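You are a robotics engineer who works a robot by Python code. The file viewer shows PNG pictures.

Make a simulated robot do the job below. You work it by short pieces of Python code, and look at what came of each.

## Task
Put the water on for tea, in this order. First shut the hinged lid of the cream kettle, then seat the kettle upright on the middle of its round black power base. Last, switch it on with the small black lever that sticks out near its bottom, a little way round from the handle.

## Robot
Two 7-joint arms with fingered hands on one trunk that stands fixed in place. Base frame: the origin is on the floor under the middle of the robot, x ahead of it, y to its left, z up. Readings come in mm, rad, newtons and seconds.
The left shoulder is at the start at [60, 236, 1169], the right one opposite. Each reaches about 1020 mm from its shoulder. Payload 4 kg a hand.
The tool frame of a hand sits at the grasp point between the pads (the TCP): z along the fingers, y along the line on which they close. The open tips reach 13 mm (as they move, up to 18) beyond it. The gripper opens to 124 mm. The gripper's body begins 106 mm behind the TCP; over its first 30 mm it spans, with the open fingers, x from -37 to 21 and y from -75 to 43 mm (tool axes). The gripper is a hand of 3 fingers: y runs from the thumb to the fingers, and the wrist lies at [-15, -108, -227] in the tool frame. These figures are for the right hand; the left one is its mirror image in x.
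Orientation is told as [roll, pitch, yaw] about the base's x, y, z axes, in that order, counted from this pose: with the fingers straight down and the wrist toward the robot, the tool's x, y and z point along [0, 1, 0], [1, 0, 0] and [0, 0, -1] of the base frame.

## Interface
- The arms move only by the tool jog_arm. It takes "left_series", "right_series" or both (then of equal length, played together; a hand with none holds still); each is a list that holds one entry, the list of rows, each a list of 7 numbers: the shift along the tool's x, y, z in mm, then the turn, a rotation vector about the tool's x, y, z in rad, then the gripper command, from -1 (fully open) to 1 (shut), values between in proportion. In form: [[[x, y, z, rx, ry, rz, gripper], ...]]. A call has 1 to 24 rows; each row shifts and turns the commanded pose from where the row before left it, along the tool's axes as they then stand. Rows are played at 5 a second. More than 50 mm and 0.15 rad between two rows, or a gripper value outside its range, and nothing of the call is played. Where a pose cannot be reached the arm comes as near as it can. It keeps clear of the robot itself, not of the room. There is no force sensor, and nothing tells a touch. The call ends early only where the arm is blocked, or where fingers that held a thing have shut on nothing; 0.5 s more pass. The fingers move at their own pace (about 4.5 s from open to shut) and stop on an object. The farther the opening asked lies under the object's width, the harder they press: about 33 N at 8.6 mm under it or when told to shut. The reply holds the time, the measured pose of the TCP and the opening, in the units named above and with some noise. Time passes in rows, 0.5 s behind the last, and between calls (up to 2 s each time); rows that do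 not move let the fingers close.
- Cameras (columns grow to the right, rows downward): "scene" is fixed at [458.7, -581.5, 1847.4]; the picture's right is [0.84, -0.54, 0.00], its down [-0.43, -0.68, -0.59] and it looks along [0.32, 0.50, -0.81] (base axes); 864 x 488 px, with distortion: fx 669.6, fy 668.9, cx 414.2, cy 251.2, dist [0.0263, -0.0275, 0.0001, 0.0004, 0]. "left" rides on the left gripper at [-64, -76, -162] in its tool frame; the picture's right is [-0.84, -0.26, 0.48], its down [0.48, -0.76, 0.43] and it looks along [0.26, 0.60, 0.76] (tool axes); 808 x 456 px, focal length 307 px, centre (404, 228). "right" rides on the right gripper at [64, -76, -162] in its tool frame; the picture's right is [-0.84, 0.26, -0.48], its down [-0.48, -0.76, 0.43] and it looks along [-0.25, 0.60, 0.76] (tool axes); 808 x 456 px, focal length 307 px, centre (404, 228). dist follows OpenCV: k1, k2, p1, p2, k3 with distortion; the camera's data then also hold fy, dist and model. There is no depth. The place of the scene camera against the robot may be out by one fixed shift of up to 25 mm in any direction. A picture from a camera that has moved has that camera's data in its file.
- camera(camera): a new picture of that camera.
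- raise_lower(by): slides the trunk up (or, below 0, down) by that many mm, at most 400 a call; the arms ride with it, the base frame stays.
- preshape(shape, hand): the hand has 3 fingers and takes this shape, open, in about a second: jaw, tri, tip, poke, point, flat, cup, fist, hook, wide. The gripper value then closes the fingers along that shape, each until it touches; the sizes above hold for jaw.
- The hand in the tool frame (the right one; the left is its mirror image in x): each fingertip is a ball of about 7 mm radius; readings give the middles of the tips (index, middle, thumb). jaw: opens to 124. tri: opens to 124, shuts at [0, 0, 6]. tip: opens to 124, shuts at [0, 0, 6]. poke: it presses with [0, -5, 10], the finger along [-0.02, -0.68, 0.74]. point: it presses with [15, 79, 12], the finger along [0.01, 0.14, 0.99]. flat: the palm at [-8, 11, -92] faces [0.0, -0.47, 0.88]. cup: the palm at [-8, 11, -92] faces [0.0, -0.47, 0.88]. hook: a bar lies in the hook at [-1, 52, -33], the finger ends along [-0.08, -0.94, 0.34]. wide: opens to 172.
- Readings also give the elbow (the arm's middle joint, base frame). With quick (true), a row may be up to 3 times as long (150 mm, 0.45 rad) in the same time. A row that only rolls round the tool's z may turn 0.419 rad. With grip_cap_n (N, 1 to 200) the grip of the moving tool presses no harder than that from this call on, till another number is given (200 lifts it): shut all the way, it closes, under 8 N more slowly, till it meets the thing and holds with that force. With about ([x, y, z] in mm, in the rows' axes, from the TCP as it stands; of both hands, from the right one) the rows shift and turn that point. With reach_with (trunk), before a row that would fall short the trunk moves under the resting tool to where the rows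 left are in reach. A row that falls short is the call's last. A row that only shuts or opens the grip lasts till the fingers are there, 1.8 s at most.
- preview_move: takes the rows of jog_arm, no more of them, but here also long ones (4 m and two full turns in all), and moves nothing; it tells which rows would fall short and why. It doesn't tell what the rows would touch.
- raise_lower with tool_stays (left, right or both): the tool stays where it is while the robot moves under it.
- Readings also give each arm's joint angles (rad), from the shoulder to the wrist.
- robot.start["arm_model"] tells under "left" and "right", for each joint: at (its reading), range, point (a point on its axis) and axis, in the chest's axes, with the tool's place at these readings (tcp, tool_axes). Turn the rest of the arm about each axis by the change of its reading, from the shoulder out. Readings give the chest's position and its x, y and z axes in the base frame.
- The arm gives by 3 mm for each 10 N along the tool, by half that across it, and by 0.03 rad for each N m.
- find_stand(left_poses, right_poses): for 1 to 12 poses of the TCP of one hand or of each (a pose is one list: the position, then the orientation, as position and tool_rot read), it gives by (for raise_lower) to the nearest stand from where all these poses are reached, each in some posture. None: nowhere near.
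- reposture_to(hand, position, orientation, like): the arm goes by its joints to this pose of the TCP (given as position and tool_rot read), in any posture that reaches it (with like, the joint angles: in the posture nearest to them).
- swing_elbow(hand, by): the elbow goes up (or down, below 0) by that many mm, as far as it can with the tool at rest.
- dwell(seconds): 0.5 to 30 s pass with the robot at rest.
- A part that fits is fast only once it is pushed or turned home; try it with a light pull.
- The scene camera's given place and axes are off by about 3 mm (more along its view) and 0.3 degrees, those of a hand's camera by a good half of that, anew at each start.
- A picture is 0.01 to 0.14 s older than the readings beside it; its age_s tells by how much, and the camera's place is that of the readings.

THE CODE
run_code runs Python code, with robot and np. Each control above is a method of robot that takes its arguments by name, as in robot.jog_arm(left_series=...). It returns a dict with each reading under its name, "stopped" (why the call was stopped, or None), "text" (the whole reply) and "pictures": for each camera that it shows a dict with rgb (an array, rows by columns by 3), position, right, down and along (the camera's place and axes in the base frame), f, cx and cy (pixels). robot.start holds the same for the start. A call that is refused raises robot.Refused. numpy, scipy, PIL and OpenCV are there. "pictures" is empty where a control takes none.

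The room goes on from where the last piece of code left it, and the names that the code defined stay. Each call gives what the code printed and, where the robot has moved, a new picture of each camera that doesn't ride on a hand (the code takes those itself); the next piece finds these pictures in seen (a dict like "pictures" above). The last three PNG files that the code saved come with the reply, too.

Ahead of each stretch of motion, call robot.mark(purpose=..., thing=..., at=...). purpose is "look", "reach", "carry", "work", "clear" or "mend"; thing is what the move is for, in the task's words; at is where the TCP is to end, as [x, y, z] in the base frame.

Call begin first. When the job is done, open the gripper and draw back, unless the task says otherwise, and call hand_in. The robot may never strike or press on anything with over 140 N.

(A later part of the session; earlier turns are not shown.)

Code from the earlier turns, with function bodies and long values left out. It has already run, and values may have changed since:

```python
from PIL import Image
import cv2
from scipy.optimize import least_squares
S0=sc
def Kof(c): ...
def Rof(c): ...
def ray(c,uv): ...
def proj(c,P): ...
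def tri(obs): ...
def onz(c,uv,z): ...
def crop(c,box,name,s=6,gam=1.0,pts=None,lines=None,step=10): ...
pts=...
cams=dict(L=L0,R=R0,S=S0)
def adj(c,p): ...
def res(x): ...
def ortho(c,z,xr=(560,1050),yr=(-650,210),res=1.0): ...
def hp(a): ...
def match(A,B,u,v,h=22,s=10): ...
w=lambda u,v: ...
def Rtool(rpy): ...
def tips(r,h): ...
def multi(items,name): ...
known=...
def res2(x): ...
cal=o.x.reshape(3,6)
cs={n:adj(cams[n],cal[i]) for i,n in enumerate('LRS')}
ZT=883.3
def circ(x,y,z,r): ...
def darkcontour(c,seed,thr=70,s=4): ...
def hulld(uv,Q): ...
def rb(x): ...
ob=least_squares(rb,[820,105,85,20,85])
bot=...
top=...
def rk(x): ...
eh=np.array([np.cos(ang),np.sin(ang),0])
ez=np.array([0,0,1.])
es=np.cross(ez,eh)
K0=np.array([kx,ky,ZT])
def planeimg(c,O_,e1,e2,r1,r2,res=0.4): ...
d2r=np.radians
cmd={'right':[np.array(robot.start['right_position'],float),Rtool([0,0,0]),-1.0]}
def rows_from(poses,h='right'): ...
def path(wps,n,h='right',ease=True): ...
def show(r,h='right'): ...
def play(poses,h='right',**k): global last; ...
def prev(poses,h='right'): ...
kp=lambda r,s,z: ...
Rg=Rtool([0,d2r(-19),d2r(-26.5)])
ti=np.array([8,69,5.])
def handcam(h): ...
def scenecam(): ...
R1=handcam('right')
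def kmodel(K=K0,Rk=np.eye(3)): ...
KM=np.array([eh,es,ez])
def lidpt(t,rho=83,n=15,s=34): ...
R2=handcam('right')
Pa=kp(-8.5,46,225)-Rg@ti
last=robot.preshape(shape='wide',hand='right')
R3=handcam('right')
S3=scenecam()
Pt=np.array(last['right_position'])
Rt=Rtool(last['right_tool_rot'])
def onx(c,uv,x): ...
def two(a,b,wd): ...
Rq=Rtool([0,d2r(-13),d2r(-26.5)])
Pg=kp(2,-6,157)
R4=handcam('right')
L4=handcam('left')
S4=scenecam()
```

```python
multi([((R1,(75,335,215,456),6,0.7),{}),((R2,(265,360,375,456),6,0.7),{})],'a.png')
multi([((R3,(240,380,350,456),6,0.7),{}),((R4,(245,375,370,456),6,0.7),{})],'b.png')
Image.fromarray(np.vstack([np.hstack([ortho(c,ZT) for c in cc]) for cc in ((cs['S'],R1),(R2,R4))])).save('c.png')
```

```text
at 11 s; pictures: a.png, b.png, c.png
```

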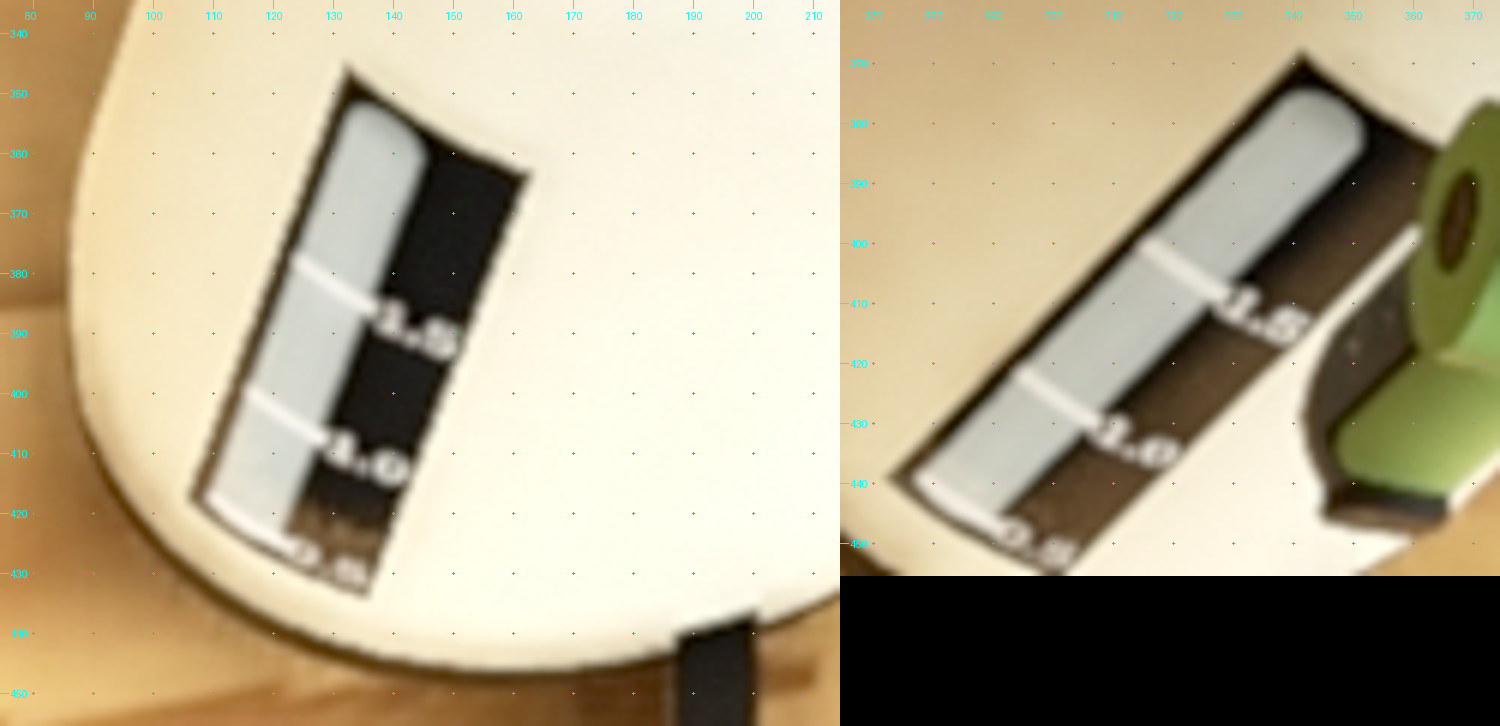

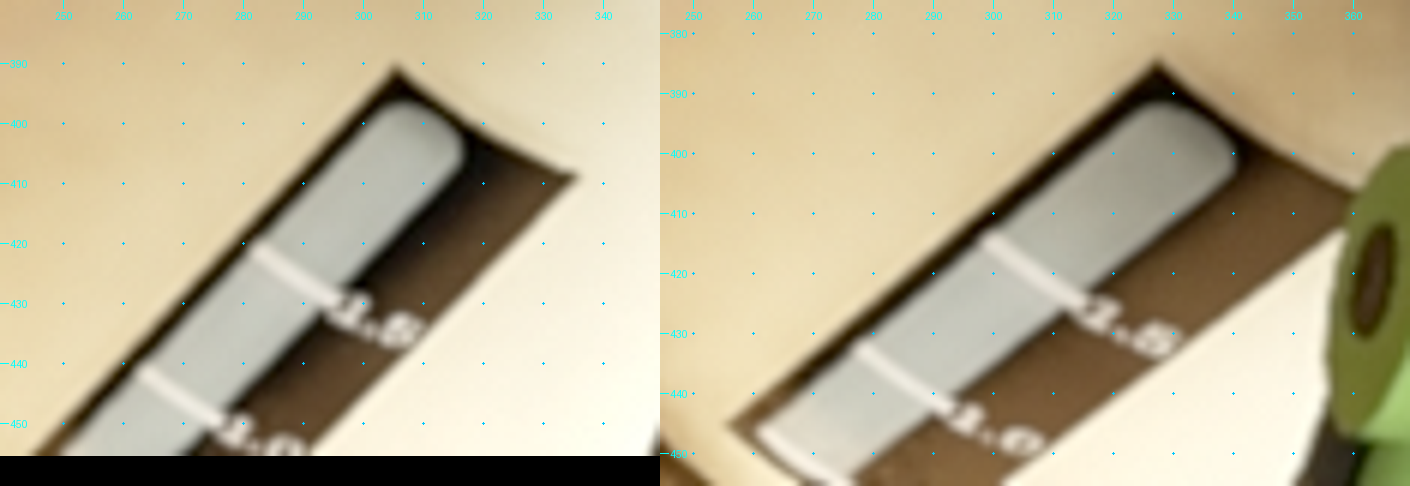

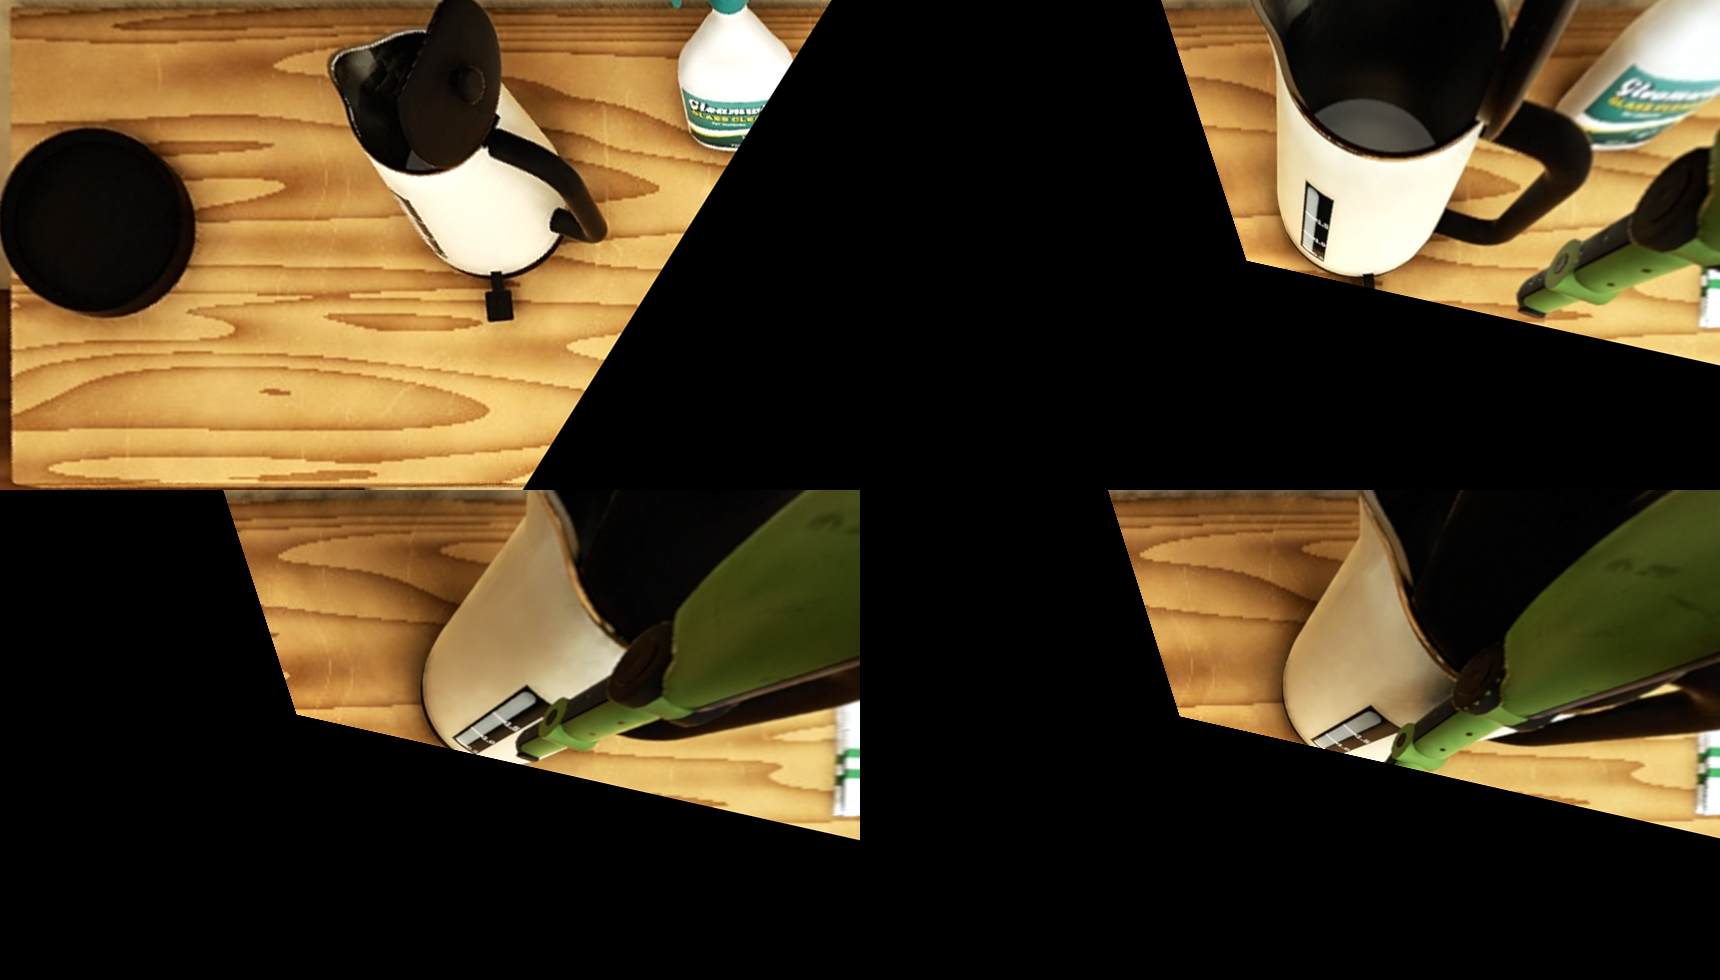

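```python
def unadj(d):
    M=Rof(d).T@Rof(cs['R']); p=cal[1]; return adj(d,-np.r_[M@p[:3],M@p[3:]])
raw=dict(cams); near=dict(R1=R1,R2=R2,R3=R3,R4=R4)
for n,c in near.items(): raw[n]=unadj(c)
P2_={k:dict(v) for k,v in pts.items()}
P2_['gauge_tl'].update(R1=(132.3,344.7),R2=(341.5,367.5),R3=(305.5,390),R4=(327.5,384))
P2_['gauge_tr'].update(R1=(163.3,363),R3=(336.3,408.7))
P2_['gauge_bl'].update(R1=(105.5,417.5),R2=(272.3,439),R4=(255.3,445.3))
P2_['gauge_br'].update(R1=(136,434.3))
P2_['lid_b'].update(R1=(367,150.5))
P2_['lidfar']=dict(R2=(380,204),R3=(352,218.7),R4=(384,176))
Hs=hp(ortho(cs['S'],ZT)); w=lambda u,v:[1050-v,210-u,ZT]
for q,(u,v,cc) in enumerate([(290,63,('R2','R3','R4')),(330,125,('R2','R4')),(330,190,('R2','R4'))]):
    d={'S':tuple(proj(cs['S'],w(u,v))[0])}
    for c in cc+('L','R'):
        C=near.get(c) or cs[c]
        m=match(Hs,hp(ortho(C,ZT)),u,v,h=18); print((u,v),c,m and np.round(np.array(m)-[u,v,0],2))
        if m and m[2]>.85: d[c]=tuple(proj(C,w(m[0],m[1]))[0])
    if len(d)>1: P2_[f'grainy{q}']=d
def mkc(x):
    C={n:adj(raw[n],x[6*i:6*i+6]) for i,n in enumerate('LRS')}
    for j,n in enumerate(list(near)+['R']):
        M=Rof(raw[n]).T@Rof(raw['R']); C[n]=adj(raw[n],np.r_[M@x[6:9],M@x[9:12]]+x[18+6*j:24+6*j])
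    return C
def res3(x):
    C=mkc(x);r=[];zs=[]
    for k,v in P2_.items():
        P,_=tri([(C[c],uv) for c,uv in v.items()])
        for c,uv in v.items(): r+=list((proj(C[c],P)[0]-uv)/0.6)
        if k.startswith('grain'): zs.append(P[2])
    r+=list((np.array(zs)-np.mean(zs))/1.0)
    r+=list(x/np.array([2]*3+[.003]*3+[2]*3+[.003]*3+[14]*3+[.005]*3+([.5]*3+[.002]*3)*5))
    for c,P,uv in known: r+=list((proj(C[c],P)[0]-uv)/1.0)
    return r
o3=least_squares(res3,np.r_[cal.ravel(),np.zeros(30)],x_scale=[1,1,1,.001,.001,.001]*8,loss='soft_l1',max_nfev=15)
print(np.round(o3.x.reshape(8,6)*[1,1,1,1000,1000,1000],2))
C=mkc(o3.x)
for k,v in P2_.items():
    P,e=tri([(C[c],uv) for c,uv in v.items()]);print(k,P,np.abs(e).max())
```

```text
(290, 63) R2 [4.62 0.41 0.98]
(290, 63) R3 [ 3.81 -1.92  0.99]
(290, 63) R4 [ 6.53 -1.23  0.97]
(290, 63) L [-0.45  0.84  0.98]
(290, 63) R [-0.78 -0.16  0.96]
(330, 125) R2 [ 2.74 -0.29  0.64]
(330, 125) R4 [ 5.83 -1.82  0.66]
(330, 125) L None
(330, 125) R None
(330, 190) R2 [ 3.88 -1.25  0.96]
(330, 190) R4 [ 6.34 -3.81  0.77]
(330, 190) L [-0.17  0.34  0.99]
(330, 190) R [-0.2  -0.27  0.97]
[[ -0.33  -0.42   0.17   2.02  -1.79   1.94]
 [ -3.24   2.12   2.1    1.74   1.11  -1.27]
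 [-14.15  -3.44   0.55   0.15  -2.15  -2.5 ]
 [  0.26  -0.14   0.04  -0.52  -2.05  -0.44]
 [  0.2    0.15   0.33   0.27  -0.76   1.3 ]
 [ -0.12   0.05  -0.27   0.19   1.16  -0.4 ]
 [ -0.51   0.47  -0.02   3.1    0.54   1.44]
 [  0.11  -0.28   0.01  -1.88   0.29  -2.14]]
corner_near [569.587 199.664 877.628] 0.2
corner_far [1049.5    201.966  874.518] 0.1
grain1 [582.883 161.982 880.444] 0.3
grain2 [747.422 193.274 880.116] 0.6
grain3 [740.044  21.317 881.585] 0.6
spout [ 884.019 -215.742 1073.952] 0.2
lev1 [ 724.525 -287.575  904.285] 0.4
lev2 [ 727.185 -310.11   902.973] 0.8
gauge_tr [ 791.291 -257.048 1023.702] 0.9
gauge_br [ 780.443 -251.658  915.968] 0.8
gauge_tl [ 804.772 -240.112 1022.476] 1.2
gauge_bl [ 796.782 -231.446  913.011] 1.6
lid_a [ 796.795 -310.511 1176.538] 0.3
lid_b [ 866.657 -346.571 1181.576] 0.5
knob [ 819.799 -354.426 1155.001] 0.3
grainx0 [659.497 -69.014 880.122] 0.1
grainx1 [ 642.092 -275.373  879.723] 0.2
grainx2 [723.076 -21.751 880.222] 0.1
grainx3 [863.92  -72.173 880.54 ] 0.1
grainx4 [990.802 -74.324 879.625] 0.1
grainx5 [ 733.004 -124.481  879.933] 0.1
grainx7 [ 703.429 -367.106  881.425] 0.0
grainx8 [ 594.963 -154.612  879.777] 0.1
grainx9 [779.604  -3.4   880.075] 0.2
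grainx10 [905.92  -51.147 879.793] 0.1
grainx11 [594.505 153.047 879.401] 0.2
grainx13 [ 734.974 -491.496  880.158] 0.0
lidfar [ 907.198 -267.441 1076.365] 0.3
grainy0 [990.266 -81.663 879.337] 0.6
grainy2 [ 862.296 -121.788  880.07 ] 0.2
at 11 s; pictures: none, as the robot has not moved
```

```python
cal=o3.x[:18].reshape(3,6); cs={n:C[n] for n in 'LRS'}; ZT=880.0
ob=least_squares(rb,ob.x);print('base',ob.x,np.std(ob.fun))
bot['R1']=[(90,411),(100,425),(115,437),(135,445.5),(160,448.5),(180,446.5),(210,437.5)]
top['R1']=[(142,289),(160,307),(180,317.5),(205,324),(230,325.3),(260,320.5),(285,310.5),(309.5,258),(300,235),(280,215),(255,203),(225,197)]
def rk(x):
    r=[]
    for n in ('L','R','S','R1'):
        r+=list(hulld(proj(C[n],circ(x[0],x[1],ZT+x[5],x[2])),bot[n]))
        r+=list(hulld(proj(C[n],circ(x[0],x[1],x[3],x[4])),top[n]))
    return r
ok=least_squares(rk,[845,-285,78,1070,60,1]);print(ok.x,np.round(ok.fun,1))
Kn=np.array([*ok.x[:2],ZT]);print(KM@(Kn-K0),KM@(np.array(last['right_position'])-Kn))
crop(S0,(330,165,445,265),'a.png',10,0.35,lines=[proj(cs['S'],circ(ob.x[0],ob.x[1],ZT+z,r_))[:60] for z,r_ in ((ob.x[3],ob.x[4]),(ob.x[3],83))])
```

```text
base [826.91  104.435  91.226  17.177  90.704] 0.6300372847599965
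[ 850.304 -286.797   78.352 1073.168   59.664    4.317] [ 0.1 -0.4 -0.7 -0.5 -0.4 -0.4 -0.4 -0.6  1.3  1.7  1.4  1.   0.5 -1.  -0.3 -0.4 -0.5 -0.8 -0.9 -0.1  0.3  0.5  0.7 -0.2 -0.4 -0.   0.4 -0.3  0.6
  1.2  0.9  0.3 -0.1 -0.4 -0.6 -1.1  0.2  0.5  0.4  1.   1.   0.8  0.7 -0.4 -0.1  1.1  1.1  1.   0.4 -0.1 -0.9  0.5 -0.5 -0.9 -0.5 -0.3 -0.1  0.9
 -0.5  1.1  1.1  0.4 -0.6 -1.5 -0.8 -1.8 -0.4  0.8  0.5 -0.3]
[ 0.784  2.541 -3.3  ] [  0.219  -8.053 159.1  ]
at 11 s; pictures: a.png
```

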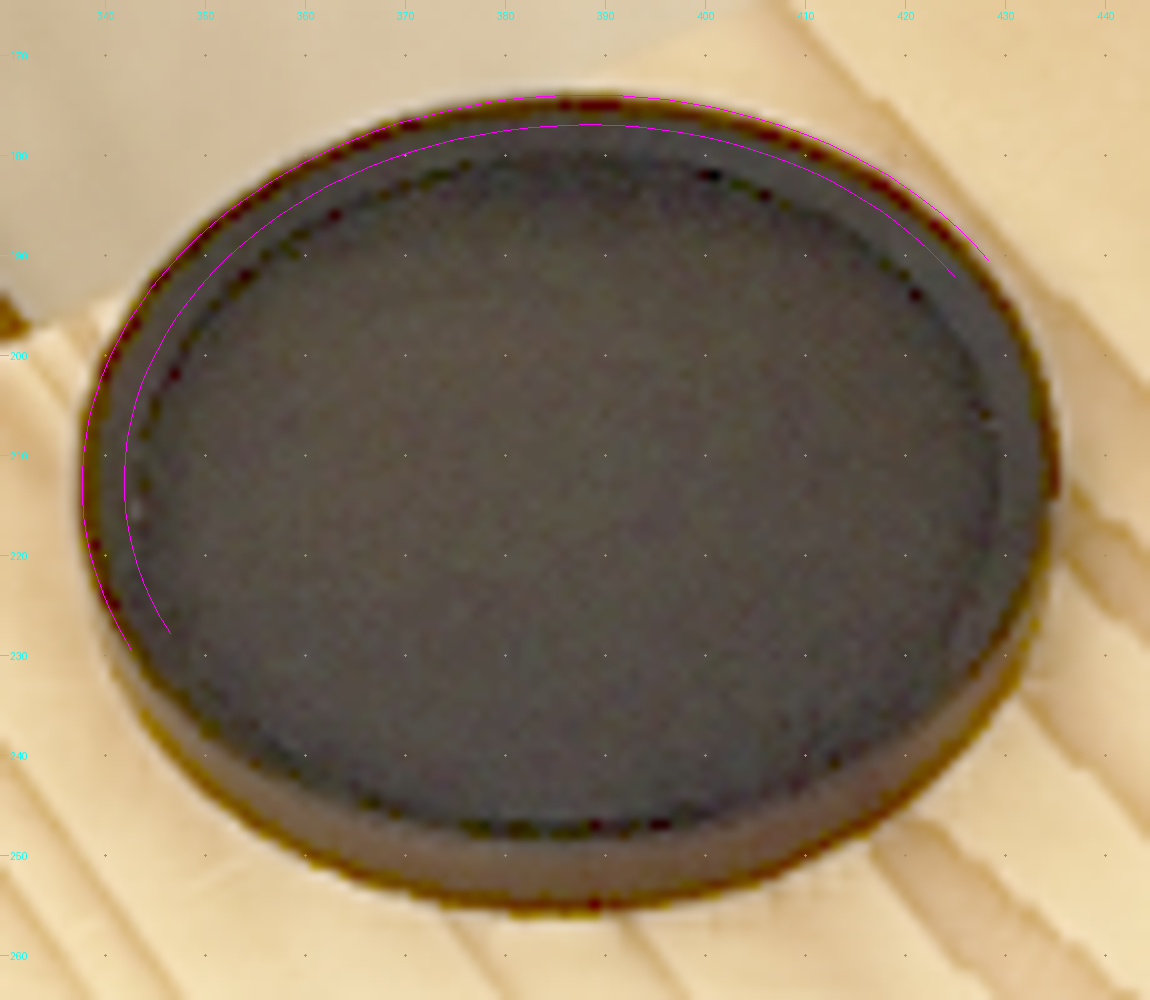

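```python
K0=Kn; B0=np.array([*ob.x[:2],ZT])
def handcam(h):
    d=robot.camera(camera=h)['pictures'][h]
    c0=cams['L' if h=='left' else 'R']; p=cal[0 if h=='left' else 1]
    M=Rof(d).T@Rof(c0)
    return adj(d,np.r_[M@p[:3],M@p[3:]])
def kmodel(K=None,Rk=np.eye(3)):
    K=K0 if K is None else K
    return [circ(0,0,4.3,78.3)@Rk.T+K,circ(0,0,193.2,59.6)@Rk.T+K]
pre=last
Pg2=cmd['right'][0]+1.8*eh+1.2*es-1.0*ez
robot.mark(purpose='reach',thing='cream kettle',at=[float(v) for v in Pg2])
r=play([(Pg2,Rq,-0.9),(Pg2,Rq,1),(Pg2,Rq,1),(Pg2,Rq,1)])
print(r['text'])
print((tips(last,'right')-K0)@KM.T)
R5=handcam('right');L5=handcam('left');S5=scenecam()
crop(R5,(200,80,600,456),'a.png',3,0.6,step=20,lines=[proj(R5,m) for m in kmodel()])
crop(S5,(450,230,640,450),'b.png',5,0.6)
crop(L5,(540,0,750,190),'c.png',5,0.6)
```

```text
t 17.0 stopped None pos [842.8, -283.6, 1039.6] rot [ -0.057 -13.235 -26.585] w 160.5 
 tips [[7.6, 83.8, -6.0], [-9.4, 86.7, -8.9], [1.2, -85.9, -8.2]] elbow [377.8, -384.7, 1358.2] q [0.302, 0.874, 0.574, 1.407, -1.855, 0.894, 1.555] chest [1.9, 0.6, 1168.2]
 err [0.411 2.62  0.3  ] [-0.155 -0.186 -0.098]
time: 17.0
left_position: [515.9, 68.5, 1340.6]
left_tool_rot: [0.0, 0.002, 0.0]
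left_width: 123.7
left_shape: jaw
left_fingertips: [[-8.0, 68.7, 5.1], [9.6, 68.6, 4.5], [-0.4, -69.2, 1.4]]
left_joint angles: [-0.648, 0.098, 0.031, 1.766, -0.756, 1.049, 0.874]
left_elbow: [119.1, 322.8, 1553.2]
right_position: [842.8, -283.6, 1039.6]
right_tool_rot: [-0.001, -0.231, -0.464]
right_width: 160.5
right_shape: wide
right_fingertips: [[7.6, 83.8, -6.0], [-9.4, 86.7, -8.9], [1.2, -85.9, -8.2]]
right_joint angles: [0.302, 0.874, 0.574, 1.407, -1.855, 0.894, 1.555]
right_elbow: [377.8, -384.7, 1358.2]
right joints allow a turn about the tool's z of: [1.396, -1.92]
trunk travel left (down, up): [-532.0, 58.0]
chest position: [1.9, 0.6, 1168.2]
chest axes: [[1.0, 0.0, -0.0018], [0.0, 1.0, 0.0001], [0.0018, -0.0001, 1.0]]
[[ -6.999  72.071 184.619]
 [ 10.001  74.201 188.123]
 [ -0.848 -93.636 147.914]]
at 17 s; pictures: scene, a.png, b.png, c.png
```

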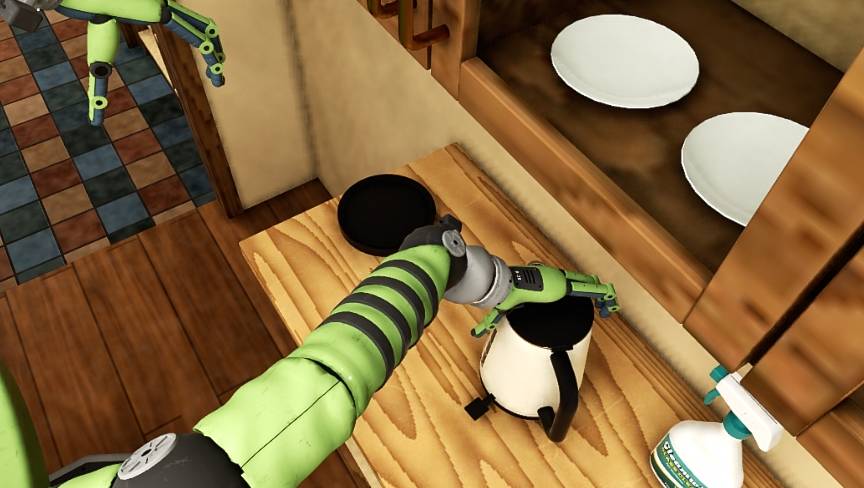

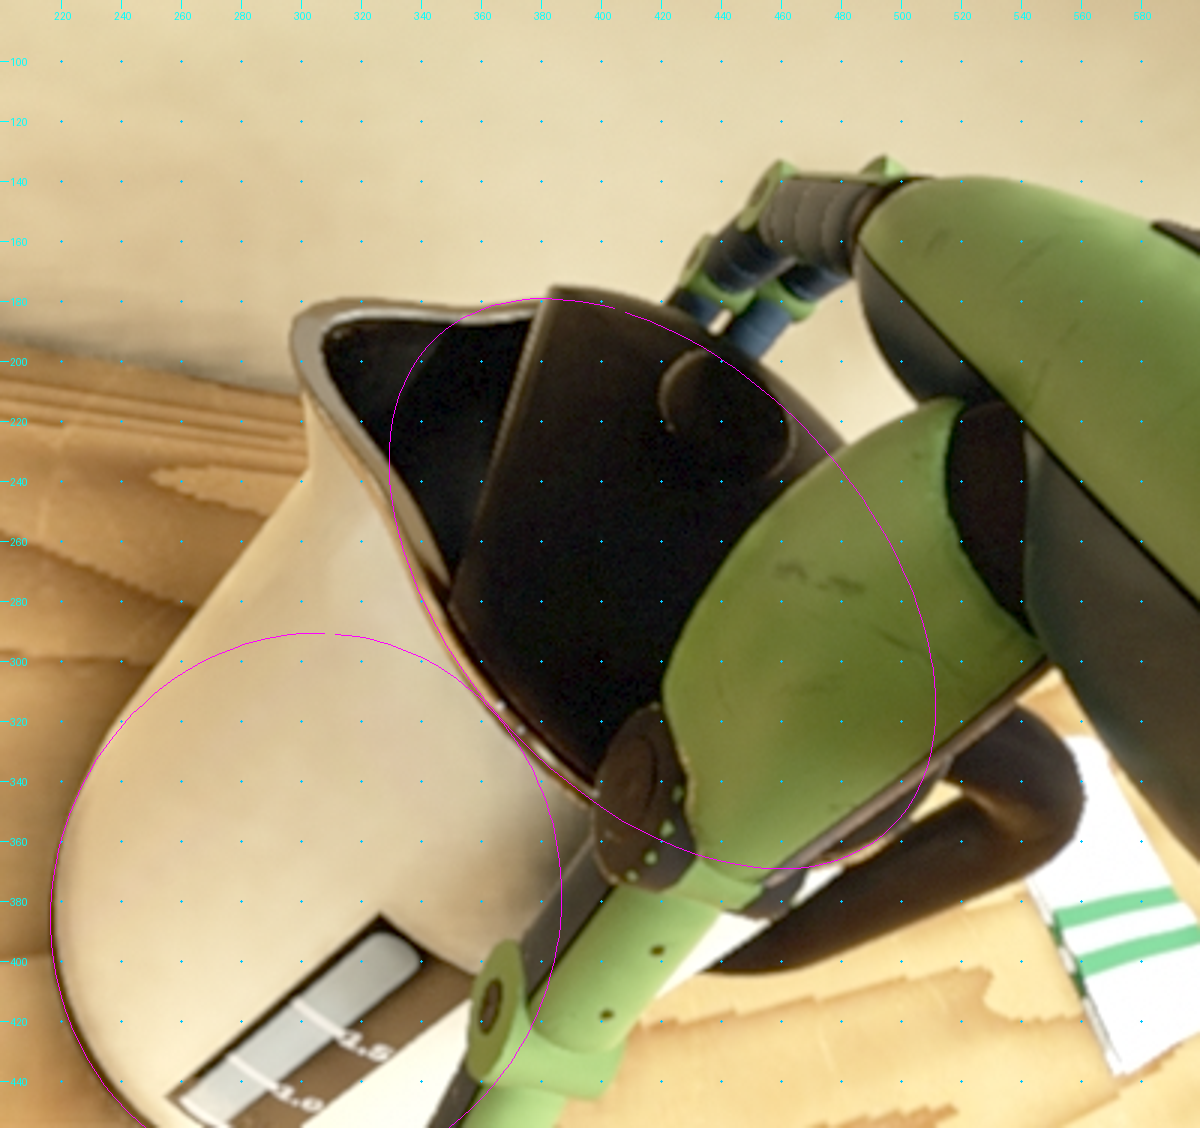

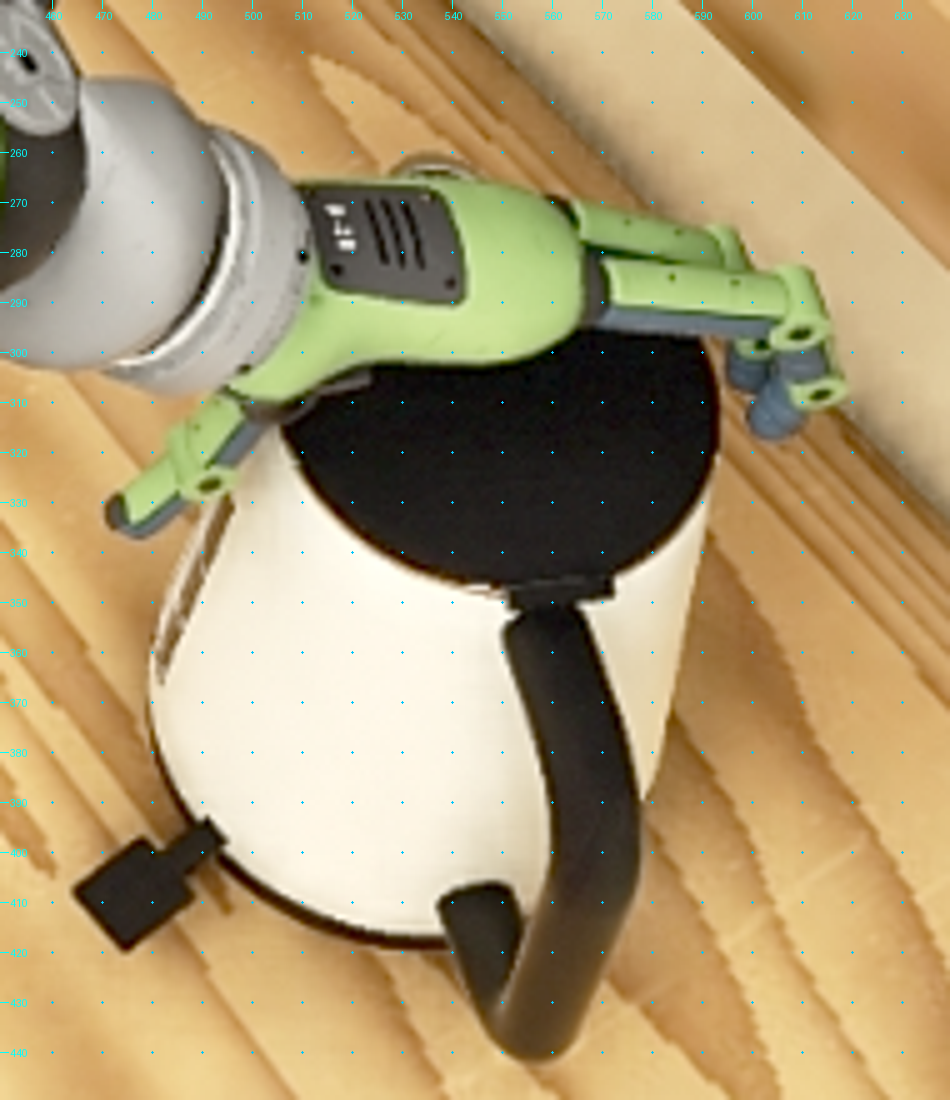

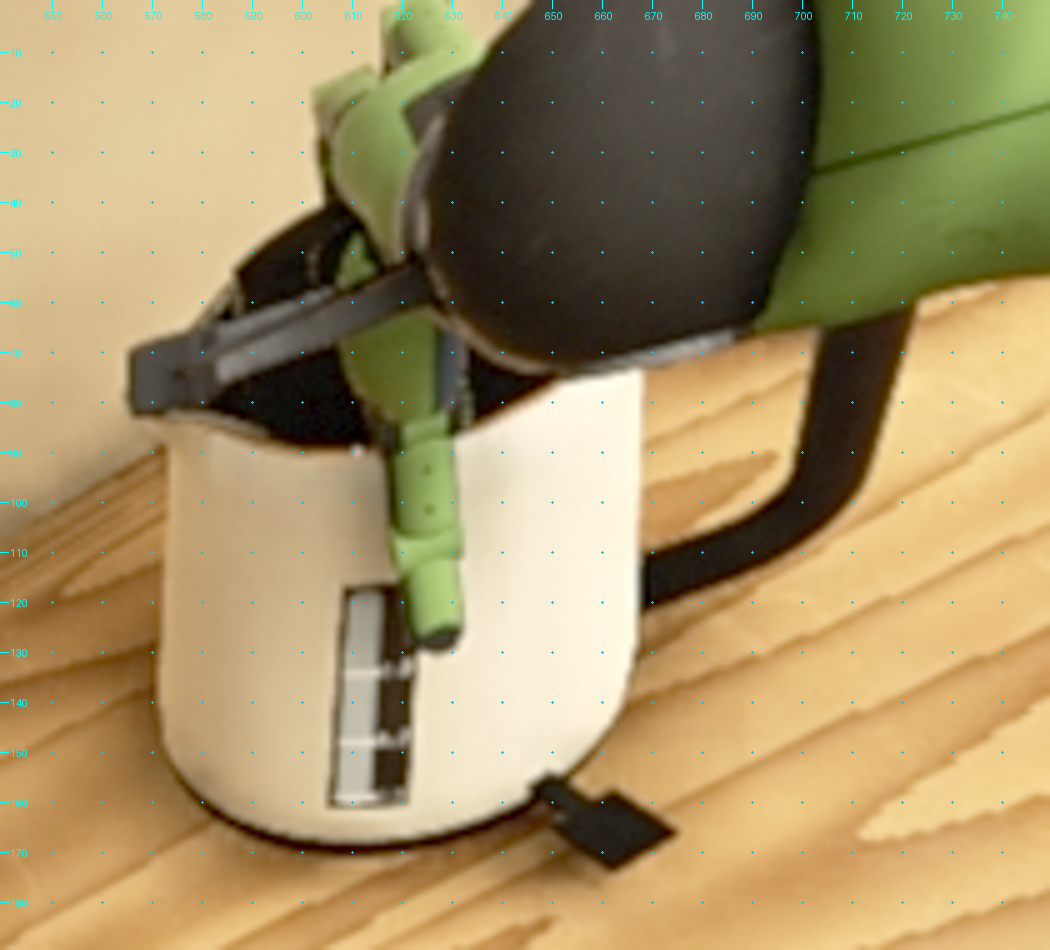

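```python
def gray(c,n=1): return cv2.cvtColor(c['rgb'],cv2.COLOR_RGB2GRAY).astype(np.float32)
for nm,A,B,pp in (('S',S4,S5,[(560,352),(557,435),(476,408),(545,410),(585,335),(283+150,330)]),('L',L4,L5,[(662,166),(615,120),(700,105),(575,85),(500,250)])):
    for u,v in pp:
        m=match(gray(A),gray(B),u,v,h=8,s=5); print(nm,(u,v),m and np.round(np.array(m)-[u,v,0],2))
S5b=scenecam();R5b=handcam('right')
multi([((S5,(570,270,625,330),12,0.6),dict(pts=proj(S5,tips(last,'right')))),((S5b,(570,270,625,330),12,0.6),{})],'a.png')
multi([((S4,(462,290,522,345),12,0.6),{}),((S5b,(462,290,522,345),12,0.6),dict(pts=proj(S5,tips(last,'right'))))],'b.png')
multi([((R4,(340,300,480,456),5,0.5),{}),((R5b,(340,300,480,456),5,0.5),{})],'c.png')
```

```text
S (560, 352) [ 0.1  -0.01  1.  ]
S (557, 435) [0.04 0.04 1.  ]
S (476, 408) [-0.04  0.04  1.  ]
S (545, 410) [ 0.02 -0.01  1.  ]
S (585, 335) [0.12 0.18 1.  ]
S (433, 330) [0.31 0.4  0.96]
L (662, 166) [ 0.1  -0.01  1.  ]
L (615, 120) [ 0.05 -0.1   0.99]
L (700, 105) [0.03 0.04 1.  ]
L (575, 85) [ 0.21 -0.01  0.99]
L (500, 250) [ 0.   -0.01  1.  ]
at 20 s; pictures: a.png, b.png, c.png
```

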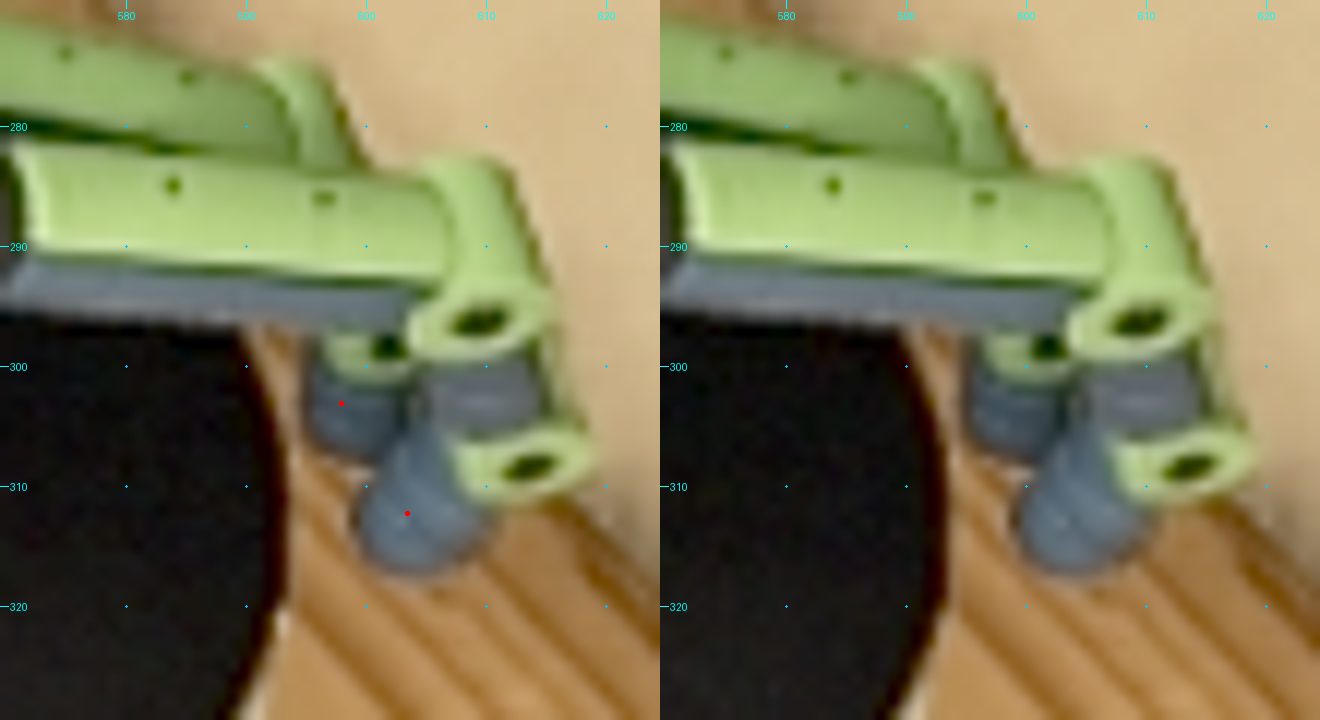

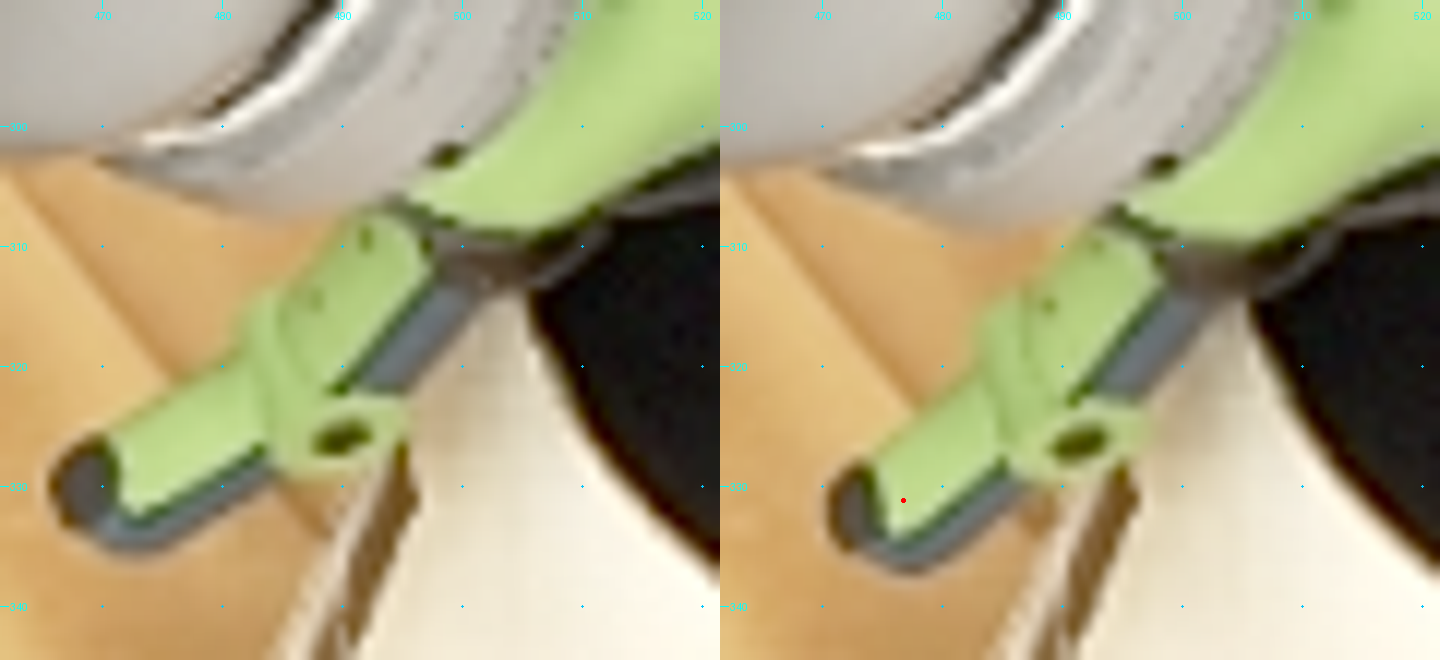

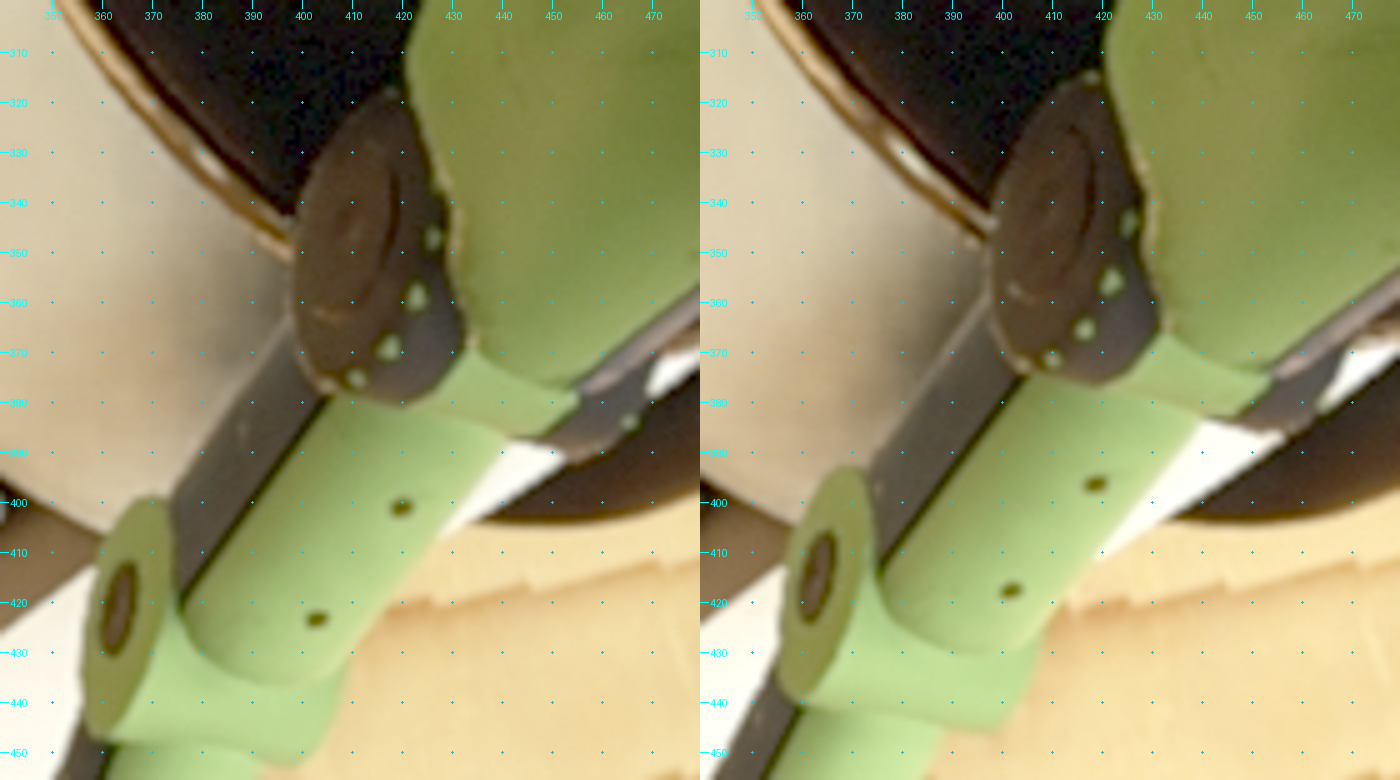

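```python
Pl1=Pg2+12*ez
robot.mark(purpose='carry',thing='cream kettle',at=[float(v) for v in Pl1])
r=play([(Pg2+3*ez,Rq,1),(Pg2+7.5*ez,Rq,1),(Pl1,Rq,1)])
print(r['text'])
print((tips(last,'right')-K0)@KM.T)
R6=handcam('right');L6=handcam('left');S6=scenecam()
for nm,A,B,pp in (('S',S4,S6,[(560,352),(557,435),(476,408),(545,410)]),('L',L4,L6,[(662,166),(612,158),(700,105),(575,85)])):
    for u,v in pp:
        m=match(gray(A),gray(B),u,v,h=8,s=12); print(nm,(u,v),m and np.round(np.array(m)-[u,v,0],2))
crop(R6,(200,80,600,456),'a.png',3,0.6,step=20,lines=[proj(R6,m) for m in kmodel()])
crop(S6,(450,230,640,450),'b.png',5,0.6)
crop(L6,(540,0,750,190),'c.png',5,0.6)
```

```text
t 20.9 stopped None pos [844.1, -285.4, 1049.4] rot [  0.    -13.293 -26.356] w 153.8 
 tips [[7.8, 81.6, -3.4], [-9.8, 82.9, -5.9], [0.3, -82.7, -6.1]] elbow [375.1, -388.9, 1358.9] q [0.312, 0.869, 0.602, 1.398, -1.847, 0.909, 1.529] chest [2.2, 0.4, 1168.4]
 err [ 1.711  0.82  -1.9  ] [-0.13  -0.262  0.144]
time: 20.9
left_position: [516.0, 68.2, 1340.6]
left_tool_rot: [0.0, 0.002, 0.0]
left_width: 123.7
left_shape: jaw
left_fingertips: [[-8.0, 68.7, 5.1], [9.6, 68.6, 4.5], [-0.4, -69.2, 1.4]]
left_joint angles: [-0.649, 0.096, 0.031, 1.768, -0.756, 1.049, 0.876]
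left_elbow: [119.1, 322.8, 1553.2]
right_position: [844.1, -285.4, 1049.4]
right_tool_rot: [0.0, -0.232, -0.46]
right_width: 153.8
right_shape: wide
right_fingertips: [[7.8, 81.6, -3.4], [-9.8, 82.9, -5.9], [0.3, -82.7, -6.1]]
right_joint angles: [0.312, 0.869, 0.602, 1.398, -1.847, 0.909, 1.529]
right_elbow: [375.1, -388.9, 1358.9]
right joints allow a turn about the tool's z of: [1.396, -1.92]
trunk travel left (down, up): [-532.0, 58.0]
chest position: [2.2, 0.4, 1168.4]
chest axes: [[1.0, 0.0, -0.002], [0.0, 1.0, 0.0003], [0.002, -0.0003, 1.0]]
[[ -6.479  72.436 191.471]
 [ 11.119  73.171 194.203]
 [  1.424 -88.063 156.322]]
S (560, 352) [ 0.01 -0.38  0.94]
S (557, 435) [-0.46 -0.23  0.98]
S (476, 408) [-0.21 -0.78  0.98]
S (545, 410) [-0.25 -0.29  0.98]
L (662, 166) [-0.77  0.15  0.99]
L (612, 158) [-0.7  -0.09  0.98]
L (700, 105) [0.2  0.18 1.  ]
L (575, 85) [ 0.33 -0.38  0.95]
at 21 s; pictures: scene, a.png, b.png, c.png
```

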